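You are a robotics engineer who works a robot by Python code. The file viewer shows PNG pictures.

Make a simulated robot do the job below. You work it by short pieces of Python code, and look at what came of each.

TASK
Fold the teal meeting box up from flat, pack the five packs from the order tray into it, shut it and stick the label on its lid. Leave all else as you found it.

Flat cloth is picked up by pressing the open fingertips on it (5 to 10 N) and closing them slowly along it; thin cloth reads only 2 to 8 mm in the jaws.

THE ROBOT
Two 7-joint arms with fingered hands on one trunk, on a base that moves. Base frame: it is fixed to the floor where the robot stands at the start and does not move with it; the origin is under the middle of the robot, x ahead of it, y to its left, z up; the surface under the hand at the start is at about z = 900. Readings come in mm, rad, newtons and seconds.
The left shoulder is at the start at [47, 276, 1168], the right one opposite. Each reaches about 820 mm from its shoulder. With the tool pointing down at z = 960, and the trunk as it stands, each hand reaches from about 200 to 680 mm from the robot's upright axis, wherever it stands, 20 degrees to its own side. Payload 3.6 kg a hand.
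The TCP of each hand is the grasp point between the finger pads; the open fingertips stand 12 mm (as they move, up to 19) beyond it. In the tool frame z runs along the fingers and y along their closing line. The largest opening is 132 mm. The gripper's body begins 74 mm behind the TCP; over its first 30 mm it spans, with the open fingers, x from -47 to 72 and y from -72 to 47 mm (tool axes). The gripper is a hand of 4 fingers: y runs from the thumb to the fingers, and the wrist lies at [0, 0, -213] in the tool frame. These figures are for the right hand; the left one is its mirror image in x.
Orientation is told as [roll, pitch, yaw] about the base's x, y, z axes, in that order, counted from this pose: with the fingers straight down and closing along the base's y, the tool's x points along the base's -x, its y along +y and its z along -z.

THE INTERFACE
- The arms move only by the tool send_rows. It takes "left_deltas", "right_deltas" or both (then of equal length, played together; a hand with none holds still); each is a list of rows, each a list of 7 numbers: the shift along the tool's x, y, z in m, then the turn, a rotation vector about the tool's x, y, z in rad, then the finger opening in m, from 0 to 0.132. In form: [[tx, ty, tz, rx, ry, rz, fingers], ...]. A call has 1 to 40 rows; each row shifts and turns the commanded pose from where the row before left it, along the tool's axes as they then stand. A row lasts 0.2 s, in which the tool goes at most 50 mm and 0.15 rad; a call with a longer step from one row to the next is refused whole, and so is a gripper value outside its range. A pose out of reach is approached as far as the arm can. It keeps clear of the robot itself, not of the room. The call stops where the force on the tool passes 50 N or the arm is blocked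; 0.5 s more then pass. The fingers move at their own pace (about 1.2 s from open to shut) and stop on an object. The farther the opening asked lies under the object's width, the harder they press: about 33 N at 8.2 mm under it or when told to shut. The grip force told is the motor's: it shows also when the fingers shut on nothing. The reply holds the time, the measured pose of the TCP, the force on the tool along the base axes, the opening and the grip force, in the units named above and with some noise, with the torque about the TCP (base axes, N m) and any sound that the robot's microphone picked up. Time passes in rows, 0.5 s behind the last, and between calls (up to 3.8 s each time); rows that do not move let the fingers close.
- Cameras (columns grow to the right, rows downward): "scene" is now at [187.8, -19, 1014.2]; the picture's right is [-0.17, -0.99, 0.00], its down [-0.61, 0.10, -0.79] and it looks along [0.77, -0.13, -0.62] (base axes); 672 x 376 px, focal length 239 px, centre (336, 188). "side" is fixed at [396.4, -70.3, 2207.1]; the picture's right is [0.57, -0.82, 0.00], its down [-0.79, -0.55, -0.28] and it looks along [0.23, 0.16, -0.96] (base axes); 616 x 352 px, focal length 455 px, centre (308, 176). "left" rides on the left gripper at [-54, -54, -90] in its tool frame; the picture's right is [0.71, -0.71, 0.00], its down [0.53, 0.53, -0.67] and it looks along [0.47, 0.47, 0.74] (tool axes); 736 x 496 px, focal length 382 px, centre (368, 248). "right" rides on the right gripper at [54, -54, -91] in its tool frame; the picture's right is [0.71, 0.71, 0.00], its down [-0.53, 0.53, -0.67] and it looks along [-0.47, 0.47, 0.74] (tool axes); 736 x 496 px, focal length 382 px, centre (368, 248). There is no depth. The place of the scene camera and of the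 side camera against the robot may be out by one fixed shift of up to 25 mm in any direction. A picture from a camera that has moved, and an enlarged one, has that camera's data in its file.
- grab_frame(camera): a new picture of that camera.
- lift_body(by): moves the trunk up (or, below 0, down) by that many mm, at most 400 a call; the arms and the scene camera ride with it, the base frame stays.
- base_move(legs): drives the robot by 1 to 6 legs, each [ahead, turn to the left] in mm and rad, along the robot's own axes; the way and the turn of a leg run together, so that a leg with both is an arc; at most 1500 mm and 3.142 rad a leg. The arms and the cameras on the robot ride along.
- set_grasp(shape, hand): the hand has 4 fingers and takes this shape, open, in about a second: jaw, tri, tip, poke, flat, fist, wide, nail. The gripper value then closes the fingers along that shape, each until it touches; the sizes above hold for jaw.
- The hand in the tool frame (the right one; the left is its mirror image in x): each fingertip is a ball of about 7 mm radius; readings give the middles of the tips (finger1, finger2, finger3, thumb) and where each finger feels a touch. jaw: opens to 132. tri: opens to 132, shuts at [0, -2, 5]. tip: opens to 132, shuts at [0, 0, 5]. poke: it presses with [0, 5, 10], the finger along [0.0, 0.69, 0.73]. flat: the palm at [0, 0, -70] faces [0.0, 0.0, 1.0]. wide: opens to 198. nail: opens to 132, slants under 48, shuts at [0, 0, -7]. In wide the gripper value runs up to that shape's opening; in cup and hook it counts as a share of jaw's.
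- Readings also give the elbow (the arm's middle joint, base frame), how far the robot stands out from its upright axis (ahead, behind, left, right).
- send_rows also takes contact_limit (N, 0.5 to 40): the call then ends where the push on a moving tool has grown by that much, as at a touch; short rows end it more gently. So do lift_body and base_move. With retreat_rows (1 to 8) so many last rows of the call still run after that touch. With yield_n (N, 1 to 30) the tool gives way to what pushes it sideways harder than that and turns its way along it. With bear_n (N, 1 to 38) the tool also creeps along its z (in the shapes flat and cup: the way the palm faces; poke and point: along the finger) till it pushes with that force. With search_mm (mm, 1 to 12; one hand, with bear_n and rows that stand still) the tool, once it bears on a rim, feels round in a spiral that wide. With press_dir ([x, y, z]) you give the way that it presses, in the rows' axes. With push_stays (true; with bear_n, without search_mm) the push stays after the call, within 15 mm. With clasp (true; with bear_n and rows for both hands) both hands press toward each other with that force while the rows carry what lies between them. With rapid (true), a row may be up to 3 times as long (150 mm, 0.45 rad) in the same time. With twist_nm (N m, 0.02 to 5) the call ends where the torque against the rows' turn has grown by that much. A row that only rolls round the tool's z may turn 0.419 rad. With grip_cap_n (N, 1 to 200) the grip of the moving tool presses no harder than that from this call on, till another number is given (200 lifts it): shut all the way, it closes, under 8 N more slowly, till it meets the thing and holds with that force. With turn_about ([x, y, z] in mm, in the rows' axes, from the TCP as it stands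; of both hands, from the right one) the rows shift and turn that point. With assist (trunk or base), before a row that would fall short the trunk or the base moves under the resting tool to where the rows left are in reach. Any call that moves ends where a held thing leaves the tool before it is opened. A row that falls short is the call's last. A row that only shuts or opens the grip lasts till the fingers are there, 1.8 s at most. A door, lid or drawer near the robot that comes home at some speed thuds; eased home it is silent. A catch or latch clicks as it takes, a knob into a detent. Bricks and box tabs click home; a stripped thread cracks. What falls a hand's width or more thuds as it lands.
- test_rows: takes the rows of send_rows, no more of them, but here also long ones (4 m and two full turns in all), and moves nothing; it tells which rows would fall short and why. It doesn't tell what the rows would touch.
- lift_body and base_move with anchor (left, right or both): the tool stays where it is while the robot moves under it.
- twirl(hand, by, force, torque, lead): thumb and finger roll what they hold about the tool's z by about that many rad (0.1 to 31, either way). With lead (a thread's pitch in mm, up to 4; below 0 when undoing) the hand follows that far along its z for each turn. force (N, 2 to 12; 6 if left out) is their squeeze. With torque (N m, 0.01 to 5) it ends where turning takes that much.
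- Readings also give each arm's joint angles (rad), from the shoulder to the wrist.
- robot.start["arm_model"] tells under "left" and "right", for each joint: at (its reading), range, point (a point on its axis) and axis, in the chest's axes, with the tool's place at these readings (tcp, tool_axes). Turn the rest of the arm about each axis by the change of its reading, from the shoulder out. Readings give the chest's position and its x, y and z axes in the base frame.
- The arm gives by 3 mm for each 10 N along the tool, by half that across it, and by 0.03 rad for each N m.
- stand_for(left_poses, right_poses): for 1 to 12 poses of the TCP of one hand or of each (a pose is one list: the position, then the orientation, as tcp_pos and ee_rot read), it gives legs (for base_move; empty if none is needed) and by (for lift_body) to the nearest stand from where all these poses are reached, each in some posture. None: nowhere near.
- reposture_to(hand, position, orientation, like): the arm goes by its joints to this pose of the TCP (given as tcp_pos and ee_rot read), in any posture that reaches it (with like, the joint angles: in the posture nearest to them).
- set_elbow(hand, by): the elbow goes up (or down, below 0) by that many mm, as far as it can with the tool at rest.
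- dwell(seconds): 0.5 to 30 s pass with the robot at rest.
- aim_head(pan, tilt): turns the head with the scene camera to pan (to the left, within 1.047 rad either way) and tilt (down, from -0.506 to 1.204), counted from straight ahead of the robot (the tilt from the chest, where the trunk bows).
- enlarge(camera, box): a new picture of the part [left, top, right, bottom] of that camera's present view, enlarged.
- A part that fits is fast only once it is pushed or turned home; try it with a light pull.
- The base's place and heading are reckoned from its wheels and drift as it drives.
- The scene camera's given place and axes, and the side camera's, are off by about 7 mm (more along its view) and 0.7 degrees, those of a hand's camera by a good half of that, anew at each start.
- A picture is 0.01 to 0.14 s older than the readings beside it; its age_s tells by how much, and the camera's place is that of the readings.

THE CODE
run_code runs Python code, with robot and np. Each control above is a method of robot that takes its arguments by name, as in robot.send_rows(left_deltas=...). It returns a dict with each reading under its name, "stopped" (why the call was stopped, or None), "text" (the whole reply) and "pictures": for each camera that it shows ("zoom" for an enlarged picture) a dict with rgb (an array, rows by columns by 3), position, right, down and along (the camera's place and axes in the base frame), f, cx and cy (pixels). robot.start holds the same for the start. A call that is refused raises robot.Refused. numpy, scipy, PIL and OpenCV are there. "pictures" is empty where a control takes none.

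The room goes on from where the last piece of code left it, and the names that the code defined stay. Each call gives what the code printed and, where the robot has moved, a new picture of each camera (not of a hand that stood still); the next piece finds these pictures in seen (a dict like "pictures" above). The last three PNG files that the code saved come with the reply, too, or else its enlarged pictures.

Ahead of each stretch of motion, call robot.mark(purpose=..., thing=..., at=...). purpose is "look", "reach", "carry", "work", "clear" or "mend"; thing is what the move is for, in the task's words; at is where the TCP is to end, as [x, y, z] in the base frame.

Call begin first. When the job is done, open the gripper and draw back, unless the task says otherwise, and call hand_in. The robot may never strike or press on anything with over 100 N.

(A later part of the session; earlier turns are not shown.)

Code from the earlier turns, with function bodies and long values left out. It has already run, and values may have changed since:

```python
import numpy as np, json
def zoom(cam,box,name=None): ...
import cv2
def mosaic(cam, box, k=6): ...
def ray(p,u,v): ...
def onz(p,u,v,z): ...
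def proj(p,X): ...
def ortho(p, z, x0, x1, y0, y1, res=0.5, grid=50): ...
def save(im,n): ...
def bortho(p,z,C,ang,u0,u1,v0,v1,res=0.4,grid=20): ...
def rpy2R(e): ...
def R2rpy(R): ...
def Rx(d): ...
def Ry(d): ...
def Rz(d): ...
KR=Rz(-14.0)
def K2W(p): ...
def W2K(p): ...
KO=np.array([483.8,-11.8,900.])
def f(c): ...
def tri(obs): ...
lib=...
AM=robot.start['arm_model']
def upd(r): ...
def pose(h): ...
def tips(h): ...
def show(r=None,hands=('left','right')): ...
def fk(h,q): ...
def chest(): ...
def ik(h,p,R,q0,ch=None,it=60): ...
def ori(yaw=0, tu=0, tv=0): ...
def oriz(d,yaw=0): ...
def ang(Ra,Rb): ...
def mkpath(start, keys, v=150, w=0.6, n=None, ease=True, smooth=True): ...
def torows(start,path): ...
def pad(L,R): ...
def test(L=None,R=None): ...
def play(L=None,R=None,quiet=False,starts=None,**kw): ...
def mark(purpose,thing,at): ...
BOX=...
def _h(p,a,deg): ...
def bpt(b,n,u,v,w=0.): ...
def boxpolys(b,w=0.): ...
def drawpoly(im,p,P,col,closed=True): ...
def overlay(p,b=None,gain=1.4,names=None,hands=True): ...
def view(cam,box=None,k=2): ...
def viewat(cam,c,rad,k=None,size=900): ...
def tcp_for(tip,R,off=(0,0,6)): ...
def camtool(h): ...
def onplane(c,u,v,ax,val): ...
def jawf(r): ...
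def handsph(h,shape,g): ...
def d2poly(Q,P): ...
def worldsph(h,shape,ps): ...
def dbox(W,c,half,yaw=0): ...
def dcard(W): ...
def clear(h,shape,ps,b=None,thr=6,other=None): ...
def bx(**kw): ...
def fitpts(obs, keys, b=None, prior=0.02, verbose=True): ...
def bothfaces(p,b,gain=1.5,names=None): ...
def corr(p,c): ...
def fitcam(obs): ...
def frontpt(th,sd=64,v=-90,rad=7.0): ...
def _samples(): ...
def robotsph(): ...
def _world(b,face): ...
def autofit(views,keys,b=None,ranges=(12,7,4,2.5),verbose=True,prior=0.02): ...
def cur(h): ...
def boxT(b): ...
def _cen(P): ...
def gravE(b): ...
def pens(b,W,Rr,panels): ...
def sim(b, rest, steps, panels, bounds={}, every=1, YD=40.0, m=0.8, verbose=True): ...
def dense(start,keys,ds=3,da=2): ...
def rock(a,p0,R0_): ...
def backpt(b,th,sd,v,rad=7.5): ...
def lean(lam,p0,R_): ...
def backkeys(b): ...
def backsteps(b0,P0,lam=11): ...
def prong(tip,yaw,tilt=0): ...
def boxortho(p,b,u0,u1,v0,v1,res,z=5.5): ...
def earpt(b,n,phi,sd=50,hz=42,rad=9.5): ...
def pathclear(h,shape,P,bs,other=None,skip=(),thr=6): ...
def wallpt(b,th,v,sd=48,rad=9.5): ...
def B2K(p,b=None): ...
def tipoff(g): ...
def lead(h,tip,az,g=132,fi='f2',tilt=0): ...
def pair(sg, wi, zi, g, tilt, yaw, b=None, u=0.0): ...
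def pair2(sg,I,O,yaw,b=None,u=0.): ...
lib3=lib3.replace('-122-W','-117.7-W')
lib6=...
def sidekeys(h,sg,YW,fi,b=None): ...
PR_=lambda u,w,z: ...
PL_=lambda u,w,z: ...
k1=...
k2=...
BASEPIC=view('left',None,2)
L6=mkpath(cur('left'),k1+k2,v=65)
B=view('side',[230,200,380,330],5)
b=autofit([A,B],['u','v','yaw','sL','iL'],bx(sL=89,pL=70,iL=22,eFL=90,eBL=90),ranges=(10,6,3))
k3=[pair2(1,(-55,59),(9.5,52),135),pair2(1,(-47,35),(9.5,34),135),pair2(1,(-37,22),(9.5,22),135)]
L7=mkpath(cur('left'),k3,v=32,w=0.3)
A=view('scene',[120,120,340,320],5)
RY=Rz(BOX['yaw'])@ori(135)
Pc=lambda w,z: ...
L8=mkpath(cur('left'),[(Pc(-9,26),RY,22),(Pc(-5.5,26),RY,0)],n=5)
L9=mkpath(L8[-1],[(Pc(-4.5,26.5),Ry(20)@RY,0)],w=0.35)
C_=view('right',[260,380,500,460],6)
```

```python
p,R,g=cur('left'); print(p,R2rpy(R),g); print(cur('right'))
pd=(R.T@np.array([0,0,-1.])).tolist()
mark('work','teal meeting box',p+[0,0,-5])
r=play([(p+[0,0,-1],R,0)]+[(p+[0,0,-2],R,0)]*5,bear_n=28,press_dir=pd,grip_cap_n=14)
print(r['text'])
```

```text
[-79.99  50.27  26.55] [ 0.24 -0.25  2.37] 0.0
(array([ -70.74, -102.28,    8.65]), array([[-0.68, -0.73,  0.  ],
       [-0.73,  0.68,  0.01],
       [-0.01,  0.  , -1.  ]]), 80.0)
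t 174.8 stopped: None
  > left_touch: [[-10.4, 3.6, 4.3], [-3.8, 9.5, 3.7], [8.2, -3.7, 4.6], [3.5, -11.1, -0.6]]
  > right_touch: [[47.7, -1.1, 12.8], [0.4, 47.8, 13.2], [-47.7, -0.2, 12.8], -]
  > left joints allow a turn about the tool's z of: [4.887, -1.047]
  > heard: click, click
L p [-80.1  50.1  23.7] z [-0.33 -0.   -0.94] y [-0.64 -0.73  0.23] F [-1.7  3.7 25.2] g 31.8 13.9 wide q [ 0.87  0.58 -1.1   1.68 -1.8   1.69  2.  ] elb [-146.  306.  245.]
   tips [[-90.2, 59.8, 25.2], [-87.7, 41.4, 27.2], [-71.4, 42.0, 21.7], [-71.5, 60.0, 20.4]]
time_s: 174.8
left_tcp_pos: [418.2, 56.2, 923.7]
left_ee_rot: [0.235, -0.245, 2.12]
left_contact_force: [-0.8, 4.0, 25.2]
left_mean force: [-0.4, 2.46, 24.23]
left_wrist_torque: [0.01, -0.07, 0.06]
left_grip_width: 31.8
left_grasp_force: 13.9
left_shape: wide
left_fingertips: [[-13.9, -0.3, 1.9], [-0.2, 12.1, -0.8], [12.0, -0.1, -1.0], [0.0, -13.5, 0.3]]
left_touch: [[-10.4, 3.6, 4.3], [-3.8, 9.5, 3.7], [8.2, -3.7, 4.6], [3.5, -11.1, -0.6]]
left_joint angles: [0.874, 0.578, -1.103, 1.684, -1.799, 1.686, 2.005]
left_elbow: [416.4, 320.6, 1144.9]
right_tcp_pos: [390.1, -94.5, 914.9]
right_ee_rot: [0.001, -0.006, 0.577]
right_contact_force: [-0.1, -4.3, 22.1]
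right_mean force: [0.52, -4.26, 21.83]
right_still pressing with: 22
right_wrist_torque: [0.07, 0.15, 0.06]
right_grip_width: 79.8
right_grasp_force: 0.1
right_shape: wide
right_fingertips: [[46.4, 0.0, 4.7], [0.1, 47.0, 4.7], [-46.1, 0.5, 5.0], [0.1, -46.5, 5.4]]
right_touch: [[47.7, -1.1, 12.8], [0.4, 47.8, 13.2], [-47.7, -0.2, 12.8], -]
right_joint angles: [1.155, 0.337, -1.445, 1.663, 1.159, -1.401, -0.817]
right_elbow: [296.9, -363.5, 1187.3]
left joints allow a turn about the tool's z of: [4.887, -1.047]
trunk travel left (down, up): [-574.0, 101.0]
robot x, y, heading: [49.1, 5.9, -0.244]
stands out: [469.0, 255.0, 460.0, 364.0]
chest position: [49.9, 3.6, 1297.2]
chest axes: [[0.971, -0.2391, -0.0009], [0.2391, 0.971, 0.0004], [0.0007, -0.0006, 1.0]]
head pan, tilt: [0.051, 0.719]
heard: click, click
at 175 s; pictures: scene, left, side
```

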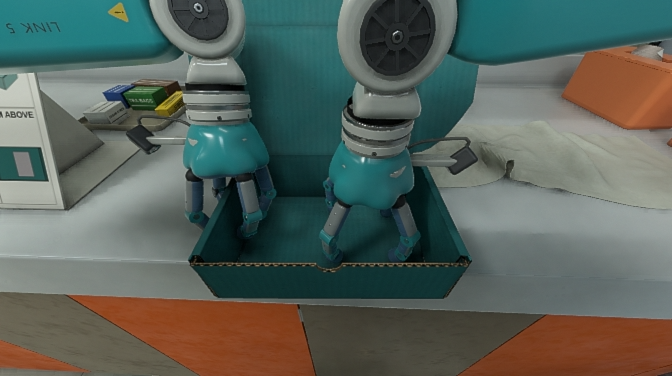

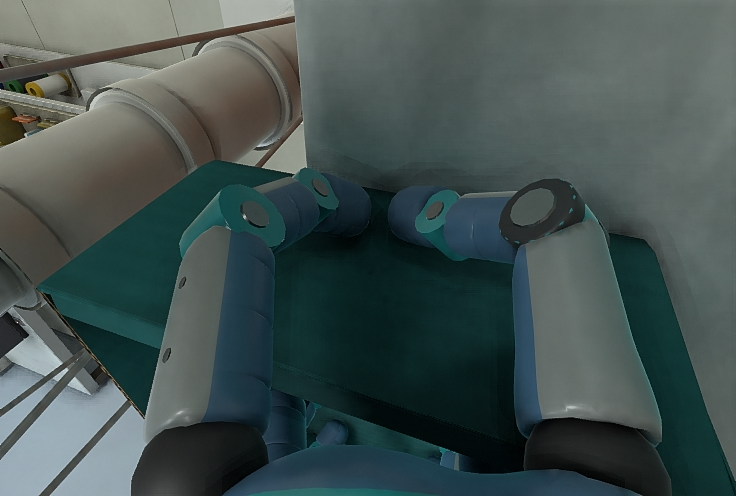

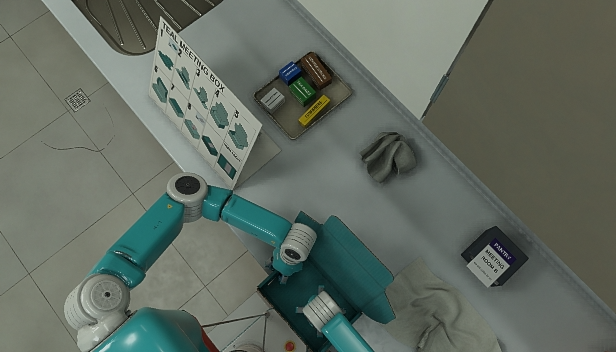

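```python
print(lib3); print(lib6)
BOX.update(sL=90,pL=88,iL=92)
A=view('scene',[0,0,600,376],2.5); B=view('side',[200,150,440,352],4.5)
save(overlay(A,BOX),'a.png'); save(overlay(B,BOX),'b.png')
```

```text
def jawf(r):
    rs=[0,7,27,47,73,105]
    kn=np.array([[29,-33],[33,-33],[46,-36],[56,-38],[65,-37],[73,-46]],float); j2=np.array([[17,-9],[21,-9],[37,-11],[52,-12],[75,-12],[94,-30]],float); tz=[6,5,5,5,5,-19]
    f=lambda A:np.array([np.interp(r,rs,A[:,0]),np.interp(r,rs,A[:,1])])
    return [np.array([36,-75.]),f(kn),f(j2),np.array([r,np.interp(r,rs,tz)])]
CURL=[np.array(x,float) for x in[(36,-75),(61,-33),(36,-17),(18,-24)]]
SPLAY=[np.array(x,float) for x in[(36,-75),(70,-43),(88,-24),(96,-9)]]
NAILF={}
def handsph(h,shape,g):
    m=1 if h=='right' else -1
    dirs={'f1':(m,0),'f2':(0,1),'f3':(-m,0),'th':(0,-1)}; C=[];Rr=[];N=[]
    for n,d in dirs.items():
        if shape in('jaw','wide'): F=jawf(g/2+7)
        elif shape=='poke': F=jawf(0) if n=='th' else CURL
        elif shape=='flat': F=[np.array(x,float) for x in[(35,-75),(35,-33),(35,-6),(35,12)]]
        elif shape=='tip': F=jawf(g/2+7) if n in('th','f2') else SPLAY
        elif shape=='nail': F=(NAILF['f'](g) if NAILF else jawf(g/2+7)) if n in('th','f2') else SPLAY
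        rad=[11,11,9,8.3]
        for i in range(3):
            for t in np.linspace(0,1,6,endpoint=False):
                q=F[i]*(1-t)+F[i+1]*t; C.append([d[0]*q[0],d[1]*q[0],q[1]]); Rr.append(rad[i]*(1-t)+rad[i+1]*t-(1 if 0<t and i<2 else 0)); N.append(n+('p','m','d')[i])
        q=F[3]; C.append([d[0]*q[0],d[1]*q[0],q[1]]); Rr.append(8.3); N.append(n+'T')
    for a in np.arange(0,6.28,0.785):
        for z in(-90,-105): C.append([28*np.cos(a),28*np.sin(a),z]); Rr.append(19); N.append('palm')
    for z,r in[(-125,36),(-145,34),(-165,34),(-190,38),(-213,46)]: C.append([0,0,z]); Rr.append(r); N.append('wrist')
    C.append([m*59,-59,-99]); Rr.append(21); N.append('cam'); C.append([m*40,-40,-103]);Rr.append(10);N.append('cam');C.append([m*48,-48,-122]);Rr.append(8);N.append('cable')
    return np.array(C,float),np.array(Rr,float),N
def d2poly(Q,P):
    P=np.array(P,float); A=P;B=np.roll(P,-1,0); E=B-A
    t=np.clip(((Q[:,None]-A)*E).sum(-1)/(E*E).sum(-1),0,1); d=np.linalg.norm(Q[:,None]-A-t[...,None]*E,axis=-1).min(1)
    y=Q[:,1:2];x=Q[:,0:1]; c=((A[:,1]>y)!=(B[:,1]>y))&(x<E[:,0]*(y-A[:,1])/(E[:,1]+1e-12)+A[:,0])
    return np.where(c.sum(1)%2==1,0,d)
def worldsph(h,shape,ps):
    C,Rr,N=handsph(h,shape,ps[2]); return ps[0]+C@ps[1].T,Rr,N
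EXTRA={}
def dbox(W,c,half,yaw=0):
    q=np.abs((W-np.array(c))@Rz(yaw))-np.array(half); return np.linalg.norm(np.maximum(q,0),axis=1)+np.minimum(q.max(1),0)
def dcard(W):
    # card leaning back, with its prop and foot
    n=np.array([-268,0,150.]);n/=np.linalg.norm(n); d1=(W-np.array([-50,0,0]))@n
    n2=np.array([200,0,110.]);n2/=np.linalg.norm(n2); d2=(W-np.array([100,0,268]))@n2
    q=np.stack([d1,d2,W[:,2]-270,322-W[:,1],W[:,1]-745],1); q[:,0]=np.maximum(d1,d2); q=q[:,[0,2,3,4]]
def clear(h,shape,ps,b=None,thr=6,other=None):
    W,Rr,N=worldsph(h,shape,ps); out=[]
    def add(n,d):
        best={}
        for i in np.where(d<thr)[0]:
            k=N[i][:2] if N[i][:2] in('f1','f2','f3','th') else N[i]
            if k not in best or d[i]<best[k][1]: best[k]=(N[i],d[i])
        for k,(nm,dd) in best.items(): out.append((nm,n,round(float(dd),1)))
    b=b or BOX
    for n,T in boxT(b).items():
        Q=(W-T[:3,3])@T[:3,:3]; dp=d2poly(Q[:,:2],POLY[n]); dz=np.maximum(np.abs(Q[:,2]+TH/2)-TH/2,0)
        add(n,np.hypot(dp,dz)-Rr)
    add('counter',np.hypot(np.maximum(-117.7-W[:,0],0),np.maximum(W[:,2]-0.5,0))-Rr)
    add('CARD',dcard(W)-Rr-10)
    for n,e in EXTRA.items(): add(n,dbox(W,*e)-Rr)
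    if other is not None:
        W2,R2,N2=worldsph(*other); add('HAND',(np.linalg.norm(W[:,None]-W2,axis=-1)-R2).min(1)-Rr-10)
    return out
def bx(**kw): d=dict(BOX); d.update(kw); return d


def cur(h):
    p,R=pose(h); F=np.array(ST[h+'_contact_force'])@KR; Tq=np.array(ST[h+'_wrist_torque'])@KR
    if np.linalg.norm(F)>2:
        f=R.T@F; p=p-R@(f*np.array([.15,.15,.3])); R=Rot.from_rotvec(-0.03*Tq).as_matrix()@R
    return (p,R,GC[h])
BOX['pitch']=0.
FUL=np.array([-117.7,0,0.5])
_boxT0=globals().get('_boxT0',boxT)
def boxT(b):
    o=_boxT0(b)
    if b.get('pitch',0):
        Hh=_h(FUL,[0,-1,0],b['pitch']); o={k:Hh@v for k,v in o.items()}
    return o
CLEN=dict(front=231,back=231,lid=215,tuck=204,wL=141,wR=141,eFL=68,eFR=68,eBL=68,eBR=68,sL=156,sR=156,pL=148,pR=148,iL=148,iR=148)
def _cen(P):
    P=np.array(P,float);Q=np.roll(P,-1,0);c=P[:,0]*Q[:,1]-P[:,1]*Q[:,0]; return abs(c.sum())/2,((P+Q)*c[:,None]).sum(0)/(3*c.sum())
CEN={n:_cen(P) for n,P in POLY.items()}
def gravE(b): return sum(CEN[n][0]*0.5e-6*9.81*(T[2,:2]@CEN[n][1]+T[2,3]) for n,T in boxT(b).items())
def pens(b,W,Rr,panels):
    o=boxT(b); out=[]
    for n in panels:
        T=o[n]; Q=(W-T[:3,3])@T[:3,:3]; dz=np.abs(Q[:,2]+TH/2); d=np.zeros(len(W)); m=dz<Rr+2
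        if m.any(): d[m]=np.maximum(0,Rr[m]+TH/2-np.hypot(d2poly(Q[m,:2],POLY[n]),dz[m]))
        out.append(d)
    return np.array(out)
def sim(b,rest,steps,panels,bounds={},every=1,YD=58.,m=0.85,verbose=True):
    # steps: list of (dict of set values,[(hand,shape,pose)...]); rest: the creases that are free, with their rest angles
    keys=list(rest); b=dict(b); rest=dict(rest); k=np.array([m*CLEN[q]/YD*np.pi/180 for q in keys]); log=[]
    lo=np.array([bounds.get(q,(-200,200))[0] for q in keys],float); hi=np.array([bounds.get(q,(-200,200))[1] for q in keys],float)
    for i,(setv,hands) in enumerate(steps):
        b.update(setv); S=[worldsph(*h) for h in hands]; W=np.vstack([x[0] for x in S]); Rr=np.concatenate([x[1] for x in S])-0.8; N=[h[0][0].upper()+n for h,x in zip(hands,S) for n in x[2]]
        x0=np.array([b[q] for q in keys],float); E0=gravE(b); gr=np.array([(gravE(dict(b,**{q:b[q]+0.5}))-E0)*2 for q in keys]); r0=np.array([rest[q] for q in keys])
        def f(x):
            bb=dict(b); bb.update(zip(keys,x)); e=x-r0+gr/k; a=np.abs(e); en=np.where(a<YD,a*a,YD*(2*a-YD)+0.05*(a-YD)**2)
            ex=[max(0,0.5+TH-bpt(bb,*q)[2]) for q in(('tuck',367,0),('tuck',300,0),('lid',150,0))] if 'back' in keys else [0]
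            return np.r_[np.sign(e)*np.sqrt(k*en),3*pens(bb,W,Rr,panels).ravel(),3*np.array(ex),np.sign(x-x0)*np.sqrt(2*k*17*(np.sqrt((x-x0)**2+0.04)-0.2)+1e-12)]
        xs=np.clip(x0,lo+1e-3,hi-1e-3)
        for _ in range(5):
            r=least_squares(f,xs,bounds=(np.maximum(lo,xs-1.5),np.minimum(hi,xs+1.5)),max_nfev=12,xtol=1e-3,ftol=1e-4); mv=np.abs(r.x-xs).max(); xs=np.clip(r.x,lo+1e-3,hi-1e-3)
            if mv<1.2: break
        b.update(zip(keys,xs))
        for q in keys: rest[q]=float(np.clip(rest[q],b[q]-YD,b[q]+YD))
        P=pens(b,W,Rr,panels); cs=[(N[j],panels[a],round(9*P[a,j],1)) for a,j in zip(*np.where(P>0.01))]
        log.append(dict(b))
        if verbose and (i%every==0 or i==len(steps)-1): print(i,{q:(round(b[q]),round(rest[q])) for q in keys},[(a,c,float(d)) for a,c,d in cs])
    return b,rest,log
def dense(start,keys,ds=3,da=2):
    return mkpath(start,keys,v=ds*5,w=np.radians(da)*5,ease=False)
at 175 s; pictures: a.png, b.png
```

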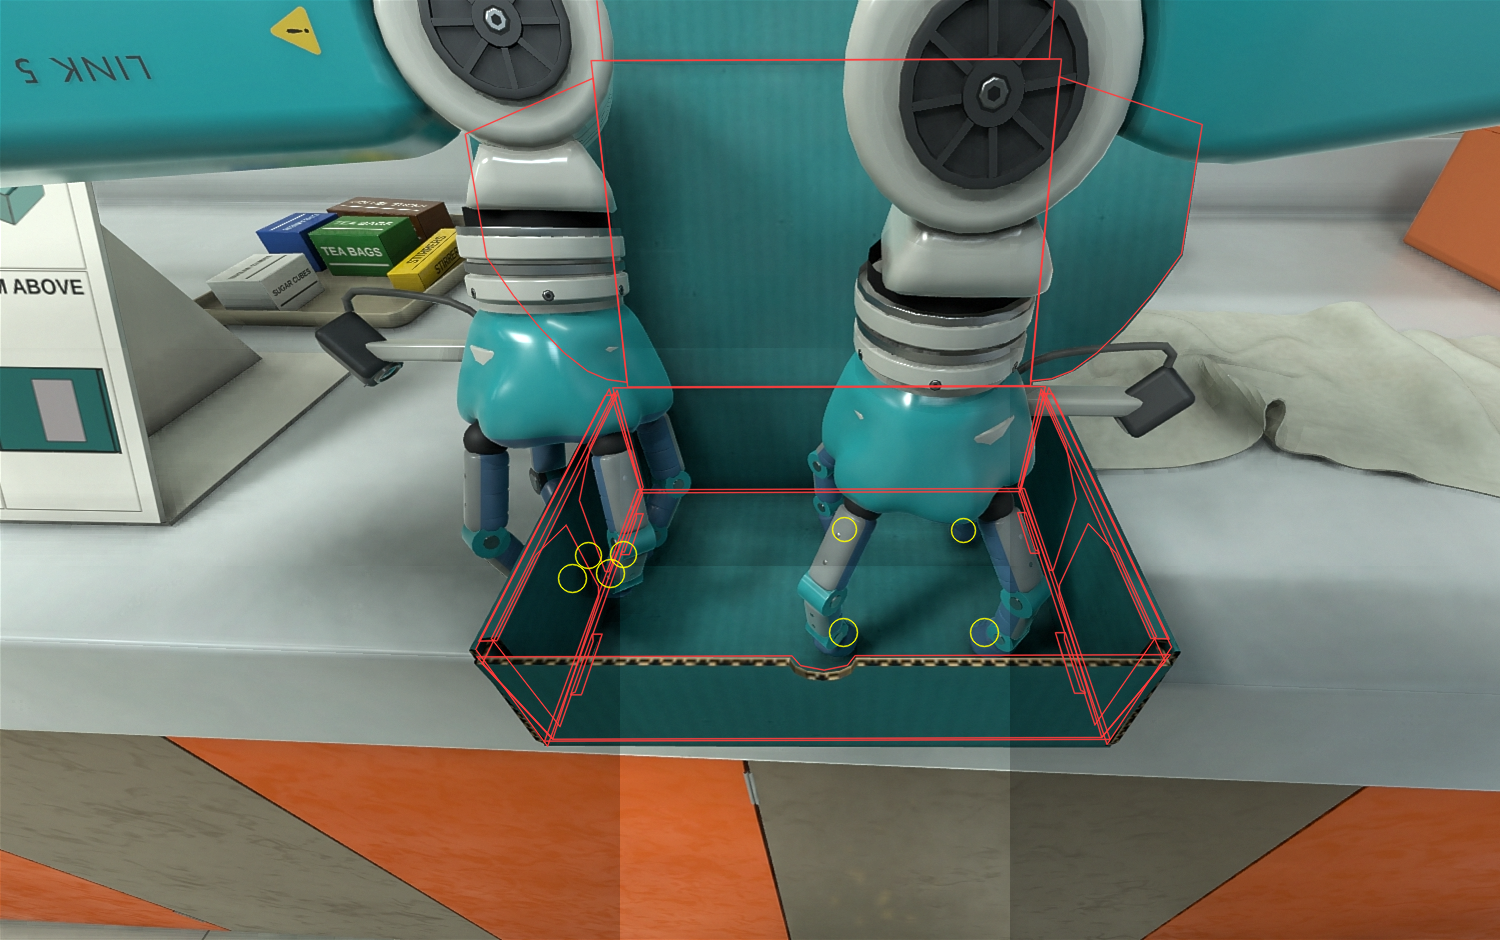

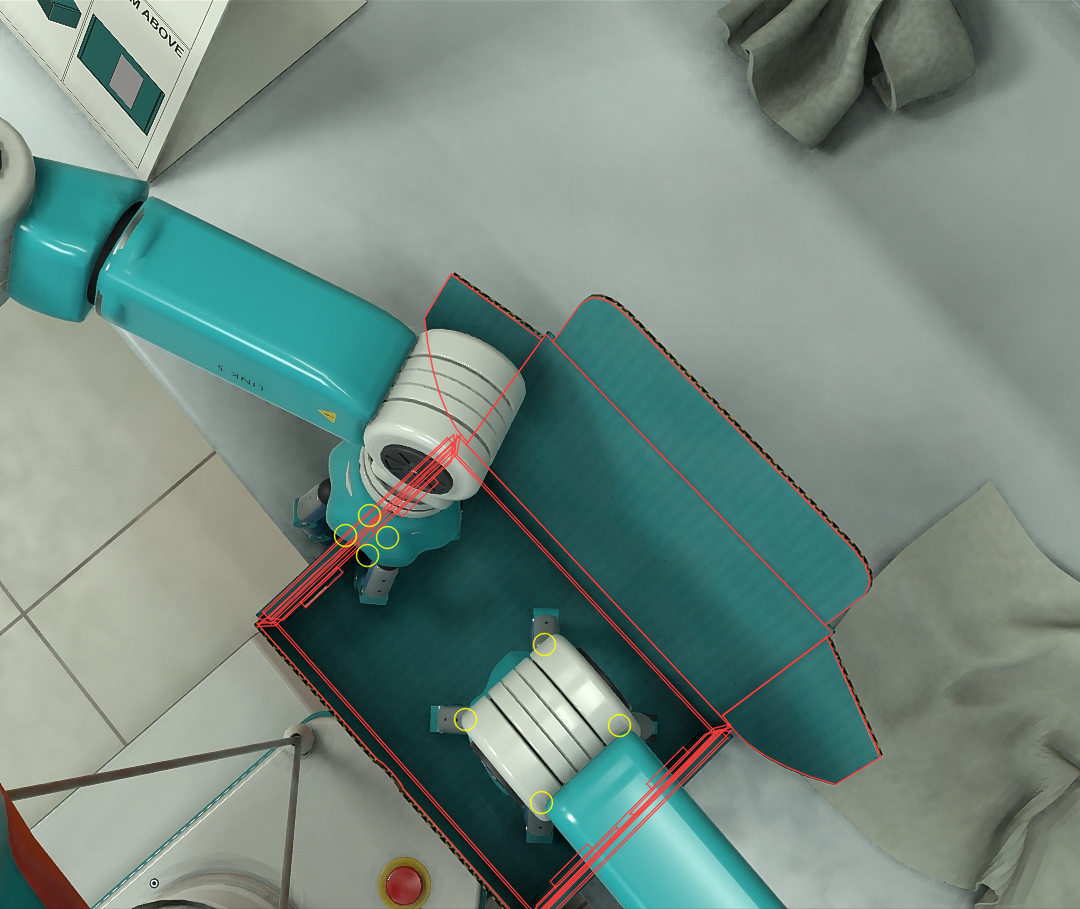

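```python
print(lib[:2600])
for h in('left','right'):
    print(h,np.array(AM[h]['range']).round(2).tolist()); print(np.array(AM[h]['point']).round(0).tolist()); print(np.array(AM[h]['axis']).round(2).tolist()); print(AM[h]['at'])
P=[[*K2W(np.array(p,float)),*R2rpy(KR@ori(0))] for p in[(396,451,28),(228,461,30),(40,-20,30)]]
for h in('left','right'):
    print(robot.stand_for(**{h+'_poses':[[float(x) for x in p] for p in P]})['text'])
S=view('side',None,2); save(bortho(S,0.5,KO[:2],-14,-200,560,-450,620,res=0.8,grid=50),'a.png') if False else None
save(S['rgb'],'a.png'); save(BASEPIC['rgb'] if isinstance(BASEPIC,dict) else BASEPIC,'b.png')
```

```text
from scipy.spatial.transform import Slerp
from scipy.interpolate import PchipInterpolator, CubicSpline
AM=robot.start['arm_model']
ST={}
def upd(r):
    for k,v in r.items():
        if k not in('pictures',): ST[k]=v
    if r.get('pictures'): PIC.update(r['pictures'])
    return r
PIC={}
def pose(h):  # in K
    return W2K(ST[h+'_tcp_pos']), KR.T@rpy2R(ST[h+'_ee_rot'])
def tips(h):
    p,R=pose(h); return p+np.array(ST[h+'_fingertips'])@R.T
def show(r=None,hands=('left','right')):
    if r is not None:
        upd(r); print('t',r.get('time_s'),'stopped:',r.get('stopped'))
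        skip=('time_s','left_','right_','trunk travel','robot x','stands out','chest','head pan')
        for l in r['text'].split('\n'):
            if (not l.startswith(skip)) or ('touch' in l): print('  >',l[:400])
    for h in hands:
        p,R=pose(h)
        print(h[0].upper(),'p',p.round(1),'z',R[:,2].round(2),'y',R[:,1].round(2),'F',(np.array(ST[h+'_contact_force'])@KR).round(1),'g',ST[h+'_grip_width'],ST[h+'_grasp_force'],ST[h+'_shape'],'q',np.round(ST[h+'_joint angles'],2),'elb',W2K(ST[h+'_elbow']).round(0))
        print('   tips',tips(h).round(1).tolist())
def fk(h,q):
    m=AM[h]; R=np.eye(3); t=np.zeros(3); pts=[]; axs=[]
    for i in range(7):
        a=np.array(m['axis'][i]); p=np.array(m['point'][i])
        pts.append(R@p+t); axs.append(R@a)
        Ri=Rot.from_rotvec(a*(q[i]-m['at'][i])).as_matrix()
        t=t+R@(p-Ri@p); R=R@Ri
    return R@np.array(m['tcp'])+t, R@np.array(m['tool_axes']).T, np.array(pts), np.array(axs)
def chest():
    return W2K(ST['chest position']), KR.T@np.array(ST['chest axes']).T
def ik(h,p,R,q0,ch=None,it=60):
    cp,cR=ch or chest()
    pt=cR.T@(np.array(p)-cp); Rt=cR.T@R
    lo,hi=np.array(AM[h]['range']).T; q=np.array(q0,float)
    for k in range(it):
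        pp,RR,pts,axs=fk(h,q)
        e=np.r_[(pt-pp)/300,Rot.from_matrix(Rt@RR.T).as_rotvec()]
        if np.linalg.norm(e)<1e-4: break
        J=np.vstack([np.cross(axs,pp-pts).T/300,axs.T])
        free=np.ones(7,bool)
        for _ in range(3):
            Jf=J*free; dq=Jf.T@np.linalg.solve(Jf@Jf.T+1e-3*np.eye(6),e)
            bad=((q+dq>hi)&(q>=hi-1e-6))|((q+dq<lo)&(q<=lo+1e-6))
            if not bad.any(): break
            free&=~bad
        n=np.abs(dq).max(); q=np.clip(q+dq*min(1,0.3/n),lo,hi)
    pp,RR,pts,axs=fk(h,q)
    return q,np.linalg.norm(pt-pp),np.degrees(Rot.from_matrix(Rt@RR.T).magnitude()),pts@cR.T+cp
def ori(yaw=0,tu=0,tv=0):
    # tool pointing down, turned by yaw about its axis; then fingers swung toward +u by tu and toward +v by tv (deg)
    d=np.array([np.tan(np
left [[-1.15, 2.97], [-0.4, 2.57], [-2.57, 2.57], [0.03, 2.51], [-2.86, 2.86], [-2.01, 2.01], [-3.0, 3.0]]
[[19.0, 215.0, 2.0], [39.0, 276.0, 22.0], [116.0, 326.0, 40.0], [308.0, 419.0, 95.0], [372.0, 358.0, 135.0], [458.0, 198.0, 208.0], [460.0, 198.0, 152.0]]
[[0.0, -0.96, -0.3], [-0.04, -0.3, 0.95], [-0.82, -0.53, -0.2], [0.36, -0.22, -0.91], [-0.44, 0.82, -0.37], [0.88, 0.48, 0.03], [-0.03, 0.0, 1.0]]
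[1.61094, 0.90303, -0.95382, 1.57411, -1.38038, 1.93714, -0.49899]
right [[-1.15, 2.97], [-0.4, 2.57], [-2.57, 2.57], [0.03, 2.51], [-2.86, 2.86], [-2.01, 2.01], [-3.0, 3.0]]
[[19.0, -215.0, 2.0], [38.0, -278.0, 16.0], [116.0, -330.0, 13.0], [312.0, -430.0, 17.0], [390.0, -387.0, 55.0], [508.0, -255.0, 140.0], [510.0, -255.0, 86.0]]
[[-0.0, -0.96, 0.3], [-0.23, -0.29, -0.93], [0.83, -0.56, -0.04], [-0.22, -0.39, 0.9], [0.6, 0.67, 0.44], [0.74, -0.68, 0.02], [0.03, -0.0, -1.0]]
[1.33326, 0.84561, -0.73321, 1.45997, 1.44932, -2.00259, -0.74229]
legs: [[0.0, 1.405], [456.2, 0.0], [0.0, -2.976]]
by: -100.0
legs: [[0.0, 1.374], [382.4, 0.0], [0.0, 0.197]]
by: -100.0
at 175 s; pictures: scene, side, a.png, b.png
```

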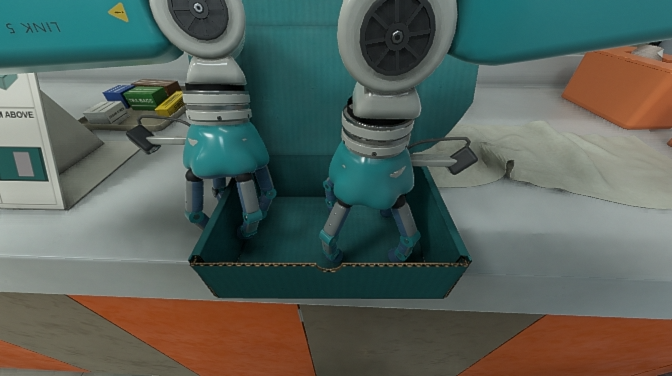

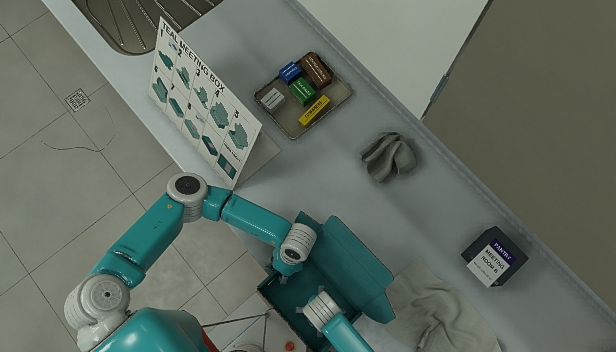

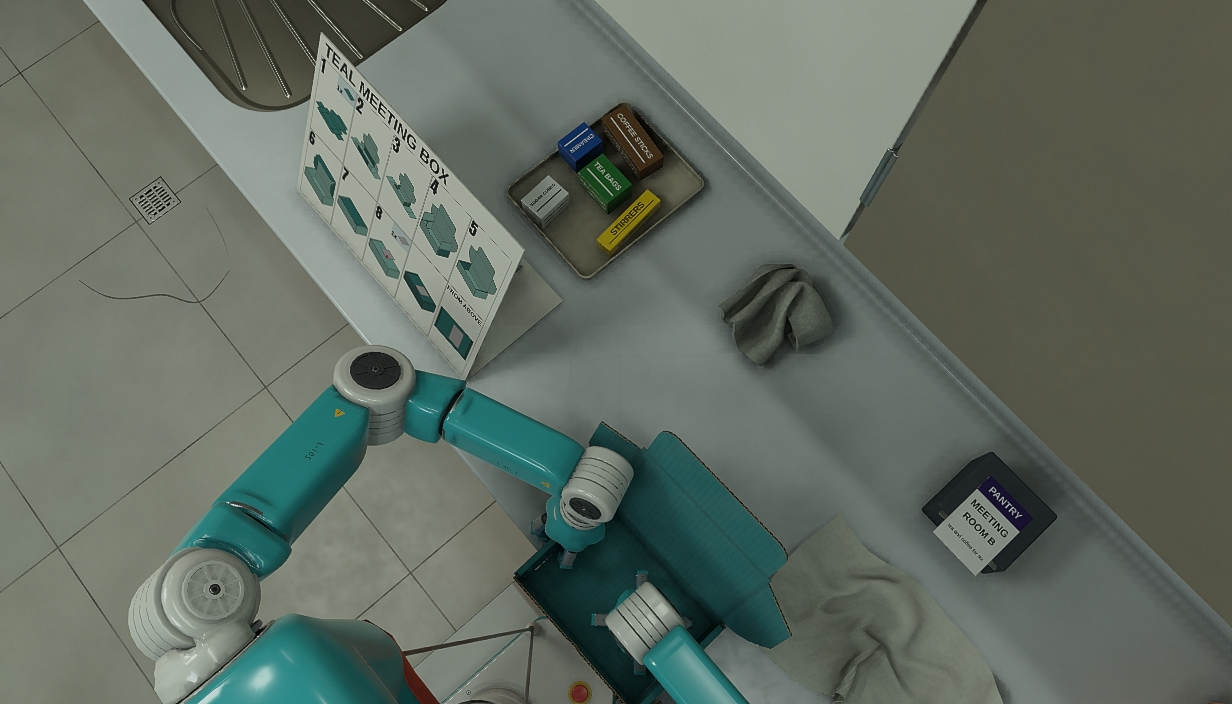

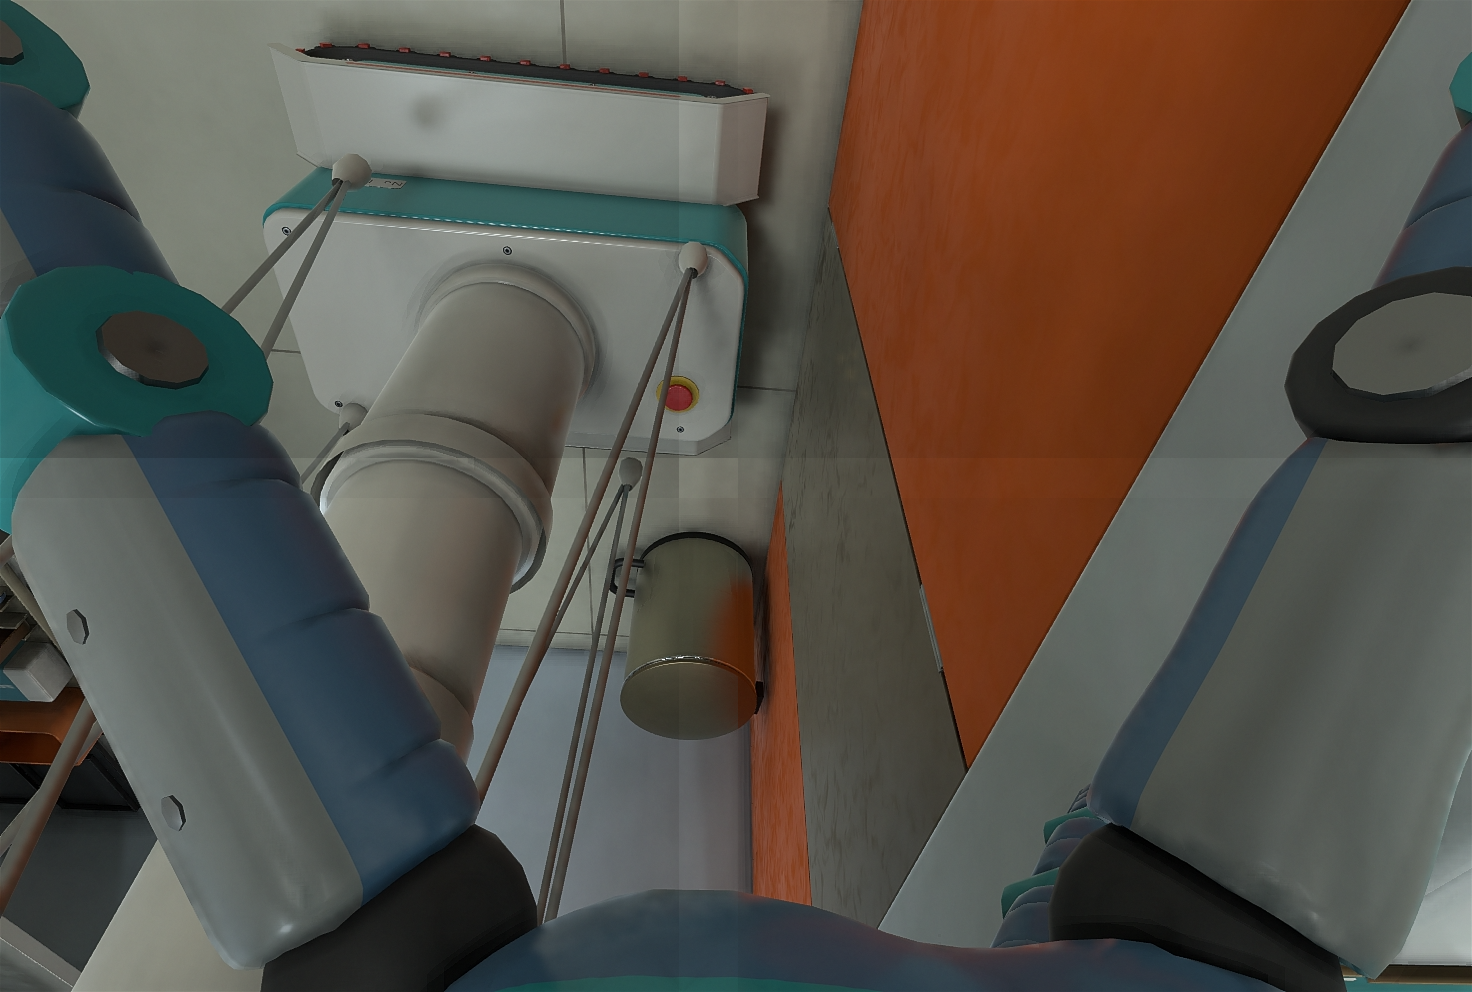

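```python
bp=BASEPIC; print(type(bp), list(bp.keys()) if isinstance(bp,dict) else None)
def gz(p,uv,z): return W2K(onz(p,uv[0],uv[1],z+900))
for nm,uv,z in[('cab foot a',(862,0),-900),('cab foot b',(830,207),-900),('cab foot c',(795,395),-900),('cab foot d',(782,480),-900),('bin',(700,533),-900),('bin2',(645,555),-900),('trackFL',(768,95),-790),('trackRL',(270,43),-790),('trackFL0',(755,92),-860),('trackRL0',(305,47),-860),('FR',(730,445),-790)]:
    print(nm,gz(bp,uv,z).round(0))
# cabinet plane from the handle and door seam
cp=W2K(bp['position']); print('cam',cp)
import inspect
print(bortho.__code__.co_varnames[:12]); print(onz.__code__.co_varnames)
S=view('side',[130,0,560,352],3)
def kortho(p,z,u0,u1,v0,v1,res=0.6,grid=50):
    us=np.arange(u1,u0,-res); vs=np.arange(v1,v0,-res); U,V=np.meshgrid(us,vs,indexing='ij')
    W=K2W(np.stack([U,V,np.full_like(U,z)],-1).reshape(-1,3)); uv=(proj(p,W)-0.5).reshape(*U.shape,2).astype(np.float32)
    im=cv2.remap(p['rgb'],uv[...,0],uv[...,1],cv2.INTER_CUBIC); im=np.clip(im*1.3,0,255).astype(np.uint8)
    if grid:
        for u in np.arange(np.ceil(u0/grid)*grid,u1,grid):
            y=int((u1-u)/res); im[y:y+1,::4]=(255,0,0); cv2.putText(im,str(int(u)),(2,y-2),0,0.4,(255,255,0),1)
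        for v in np.arange(np.ceil(v0/grid)*grid,v1,grid):
            x=int((v1-v)/res); im[::4,x:x+1]=(255,0,0); cv2.putText(im,str(int(v)),(x+2,12),0,0.4,(255,255,0),1)
    return im
save(kortho(S,0.5,-170,560,-480,620,res=0.75),'a.png')
Cd=view('side',[140,10,270,195],6); save(Cd['rgb'],'b.png')
```

```text
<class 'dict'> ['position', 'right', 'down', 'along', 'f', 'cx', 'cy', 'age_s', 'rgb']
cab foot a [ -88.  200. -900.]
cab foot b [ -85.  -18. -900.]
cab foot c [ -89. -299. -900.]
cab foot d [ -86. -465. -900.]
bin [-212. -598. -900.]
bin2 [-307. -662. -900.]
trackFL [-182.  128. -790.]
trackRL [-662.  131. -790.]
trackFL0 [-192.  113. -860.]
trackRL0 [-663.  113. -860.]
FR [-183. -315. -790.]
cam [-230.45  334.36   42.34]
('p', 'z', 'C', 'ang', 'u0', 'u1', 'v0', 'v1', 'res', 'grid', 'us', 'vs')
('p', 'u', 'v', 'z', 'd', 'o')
at 175 s; pictures: a.png, b.png
```

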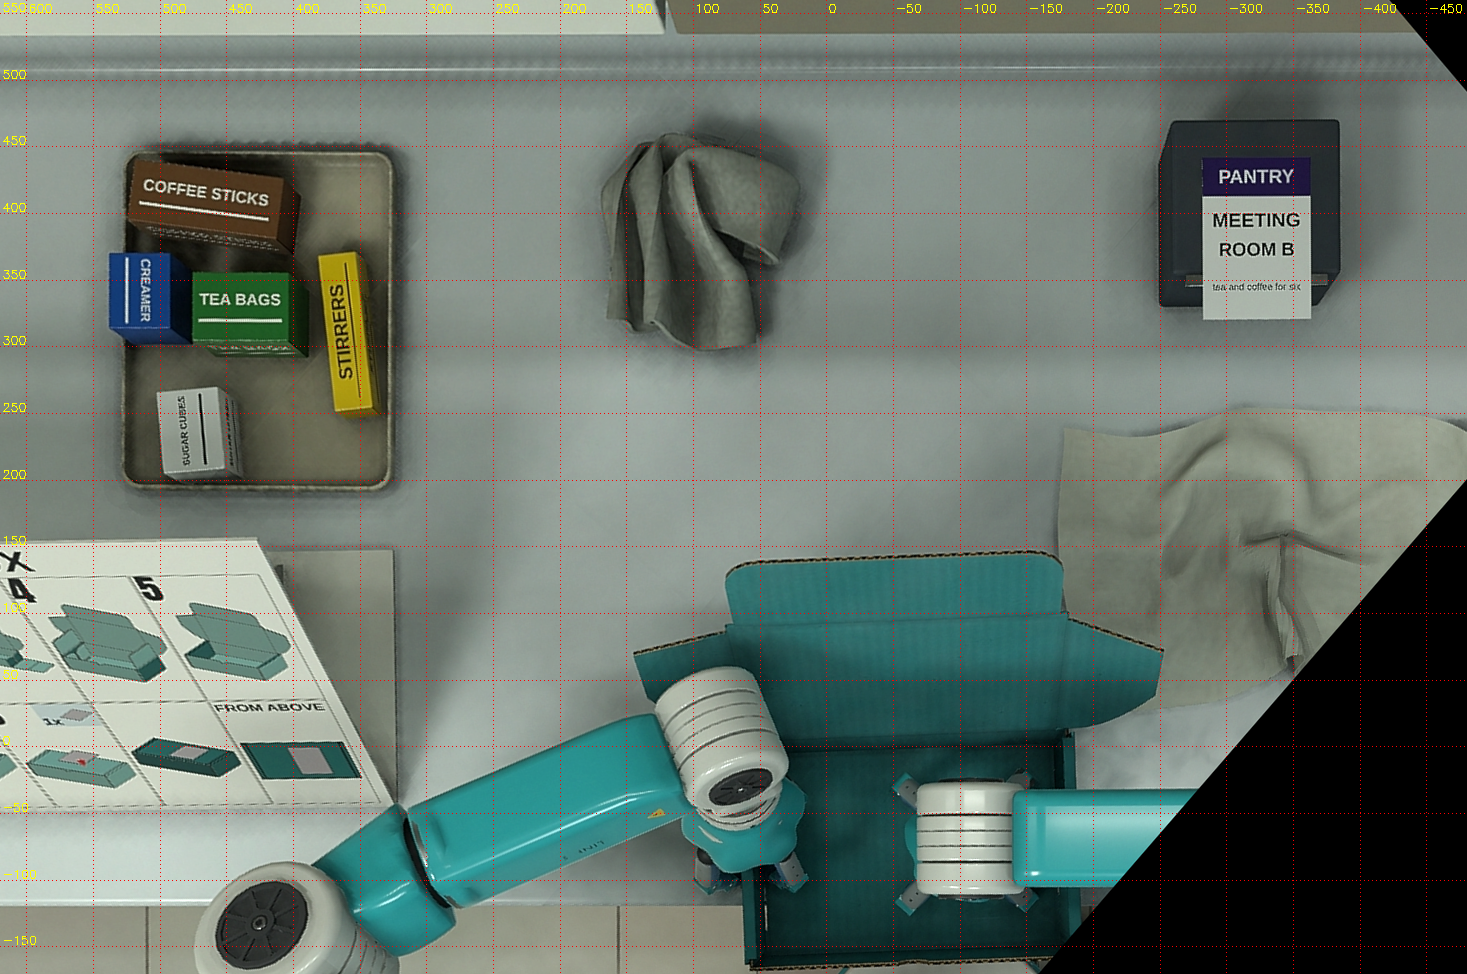

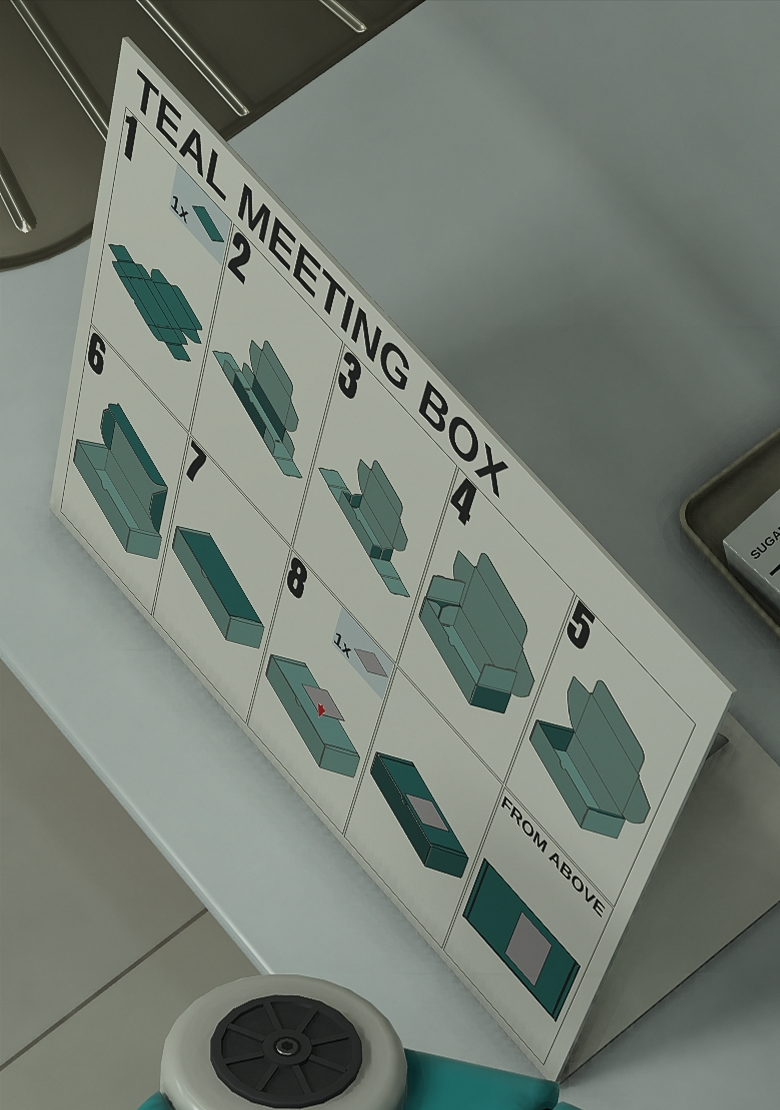

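```python
src=np.float32([[125,37],[735,692],[557,1080],[52,510]]); dst=np.float32([[0,0],[1700,0],[1700,1210],[0,1210]])
Hm=cv2.getPerspectiveTransform(src,dst); im=cv2.warpPerspective(Cd['rgb'],Hm,(1700,1210),flags=cv2.INTER_CUBIC)
save(np.clip(im[600:]*1.4,0,255).astype(np.uint8),'a.png')
Z=view('side',[212,148,242,184],6); 
def big(im,k): return cv2.resize(im,None,fx=k,fy=k,interpolation=cv2.INTER_CUBIC)
save(big(np.clip(im[860:1130,1320:1690]*1.6,0,255).astype(np.uint8),4),'b.png')
Zs=view('scene',[0,135,60,195],6); save(big(Zs['rgb'],2.5),'c.png')
```

```text
at 175 s; pictures: a.png, b.png, c.png
```

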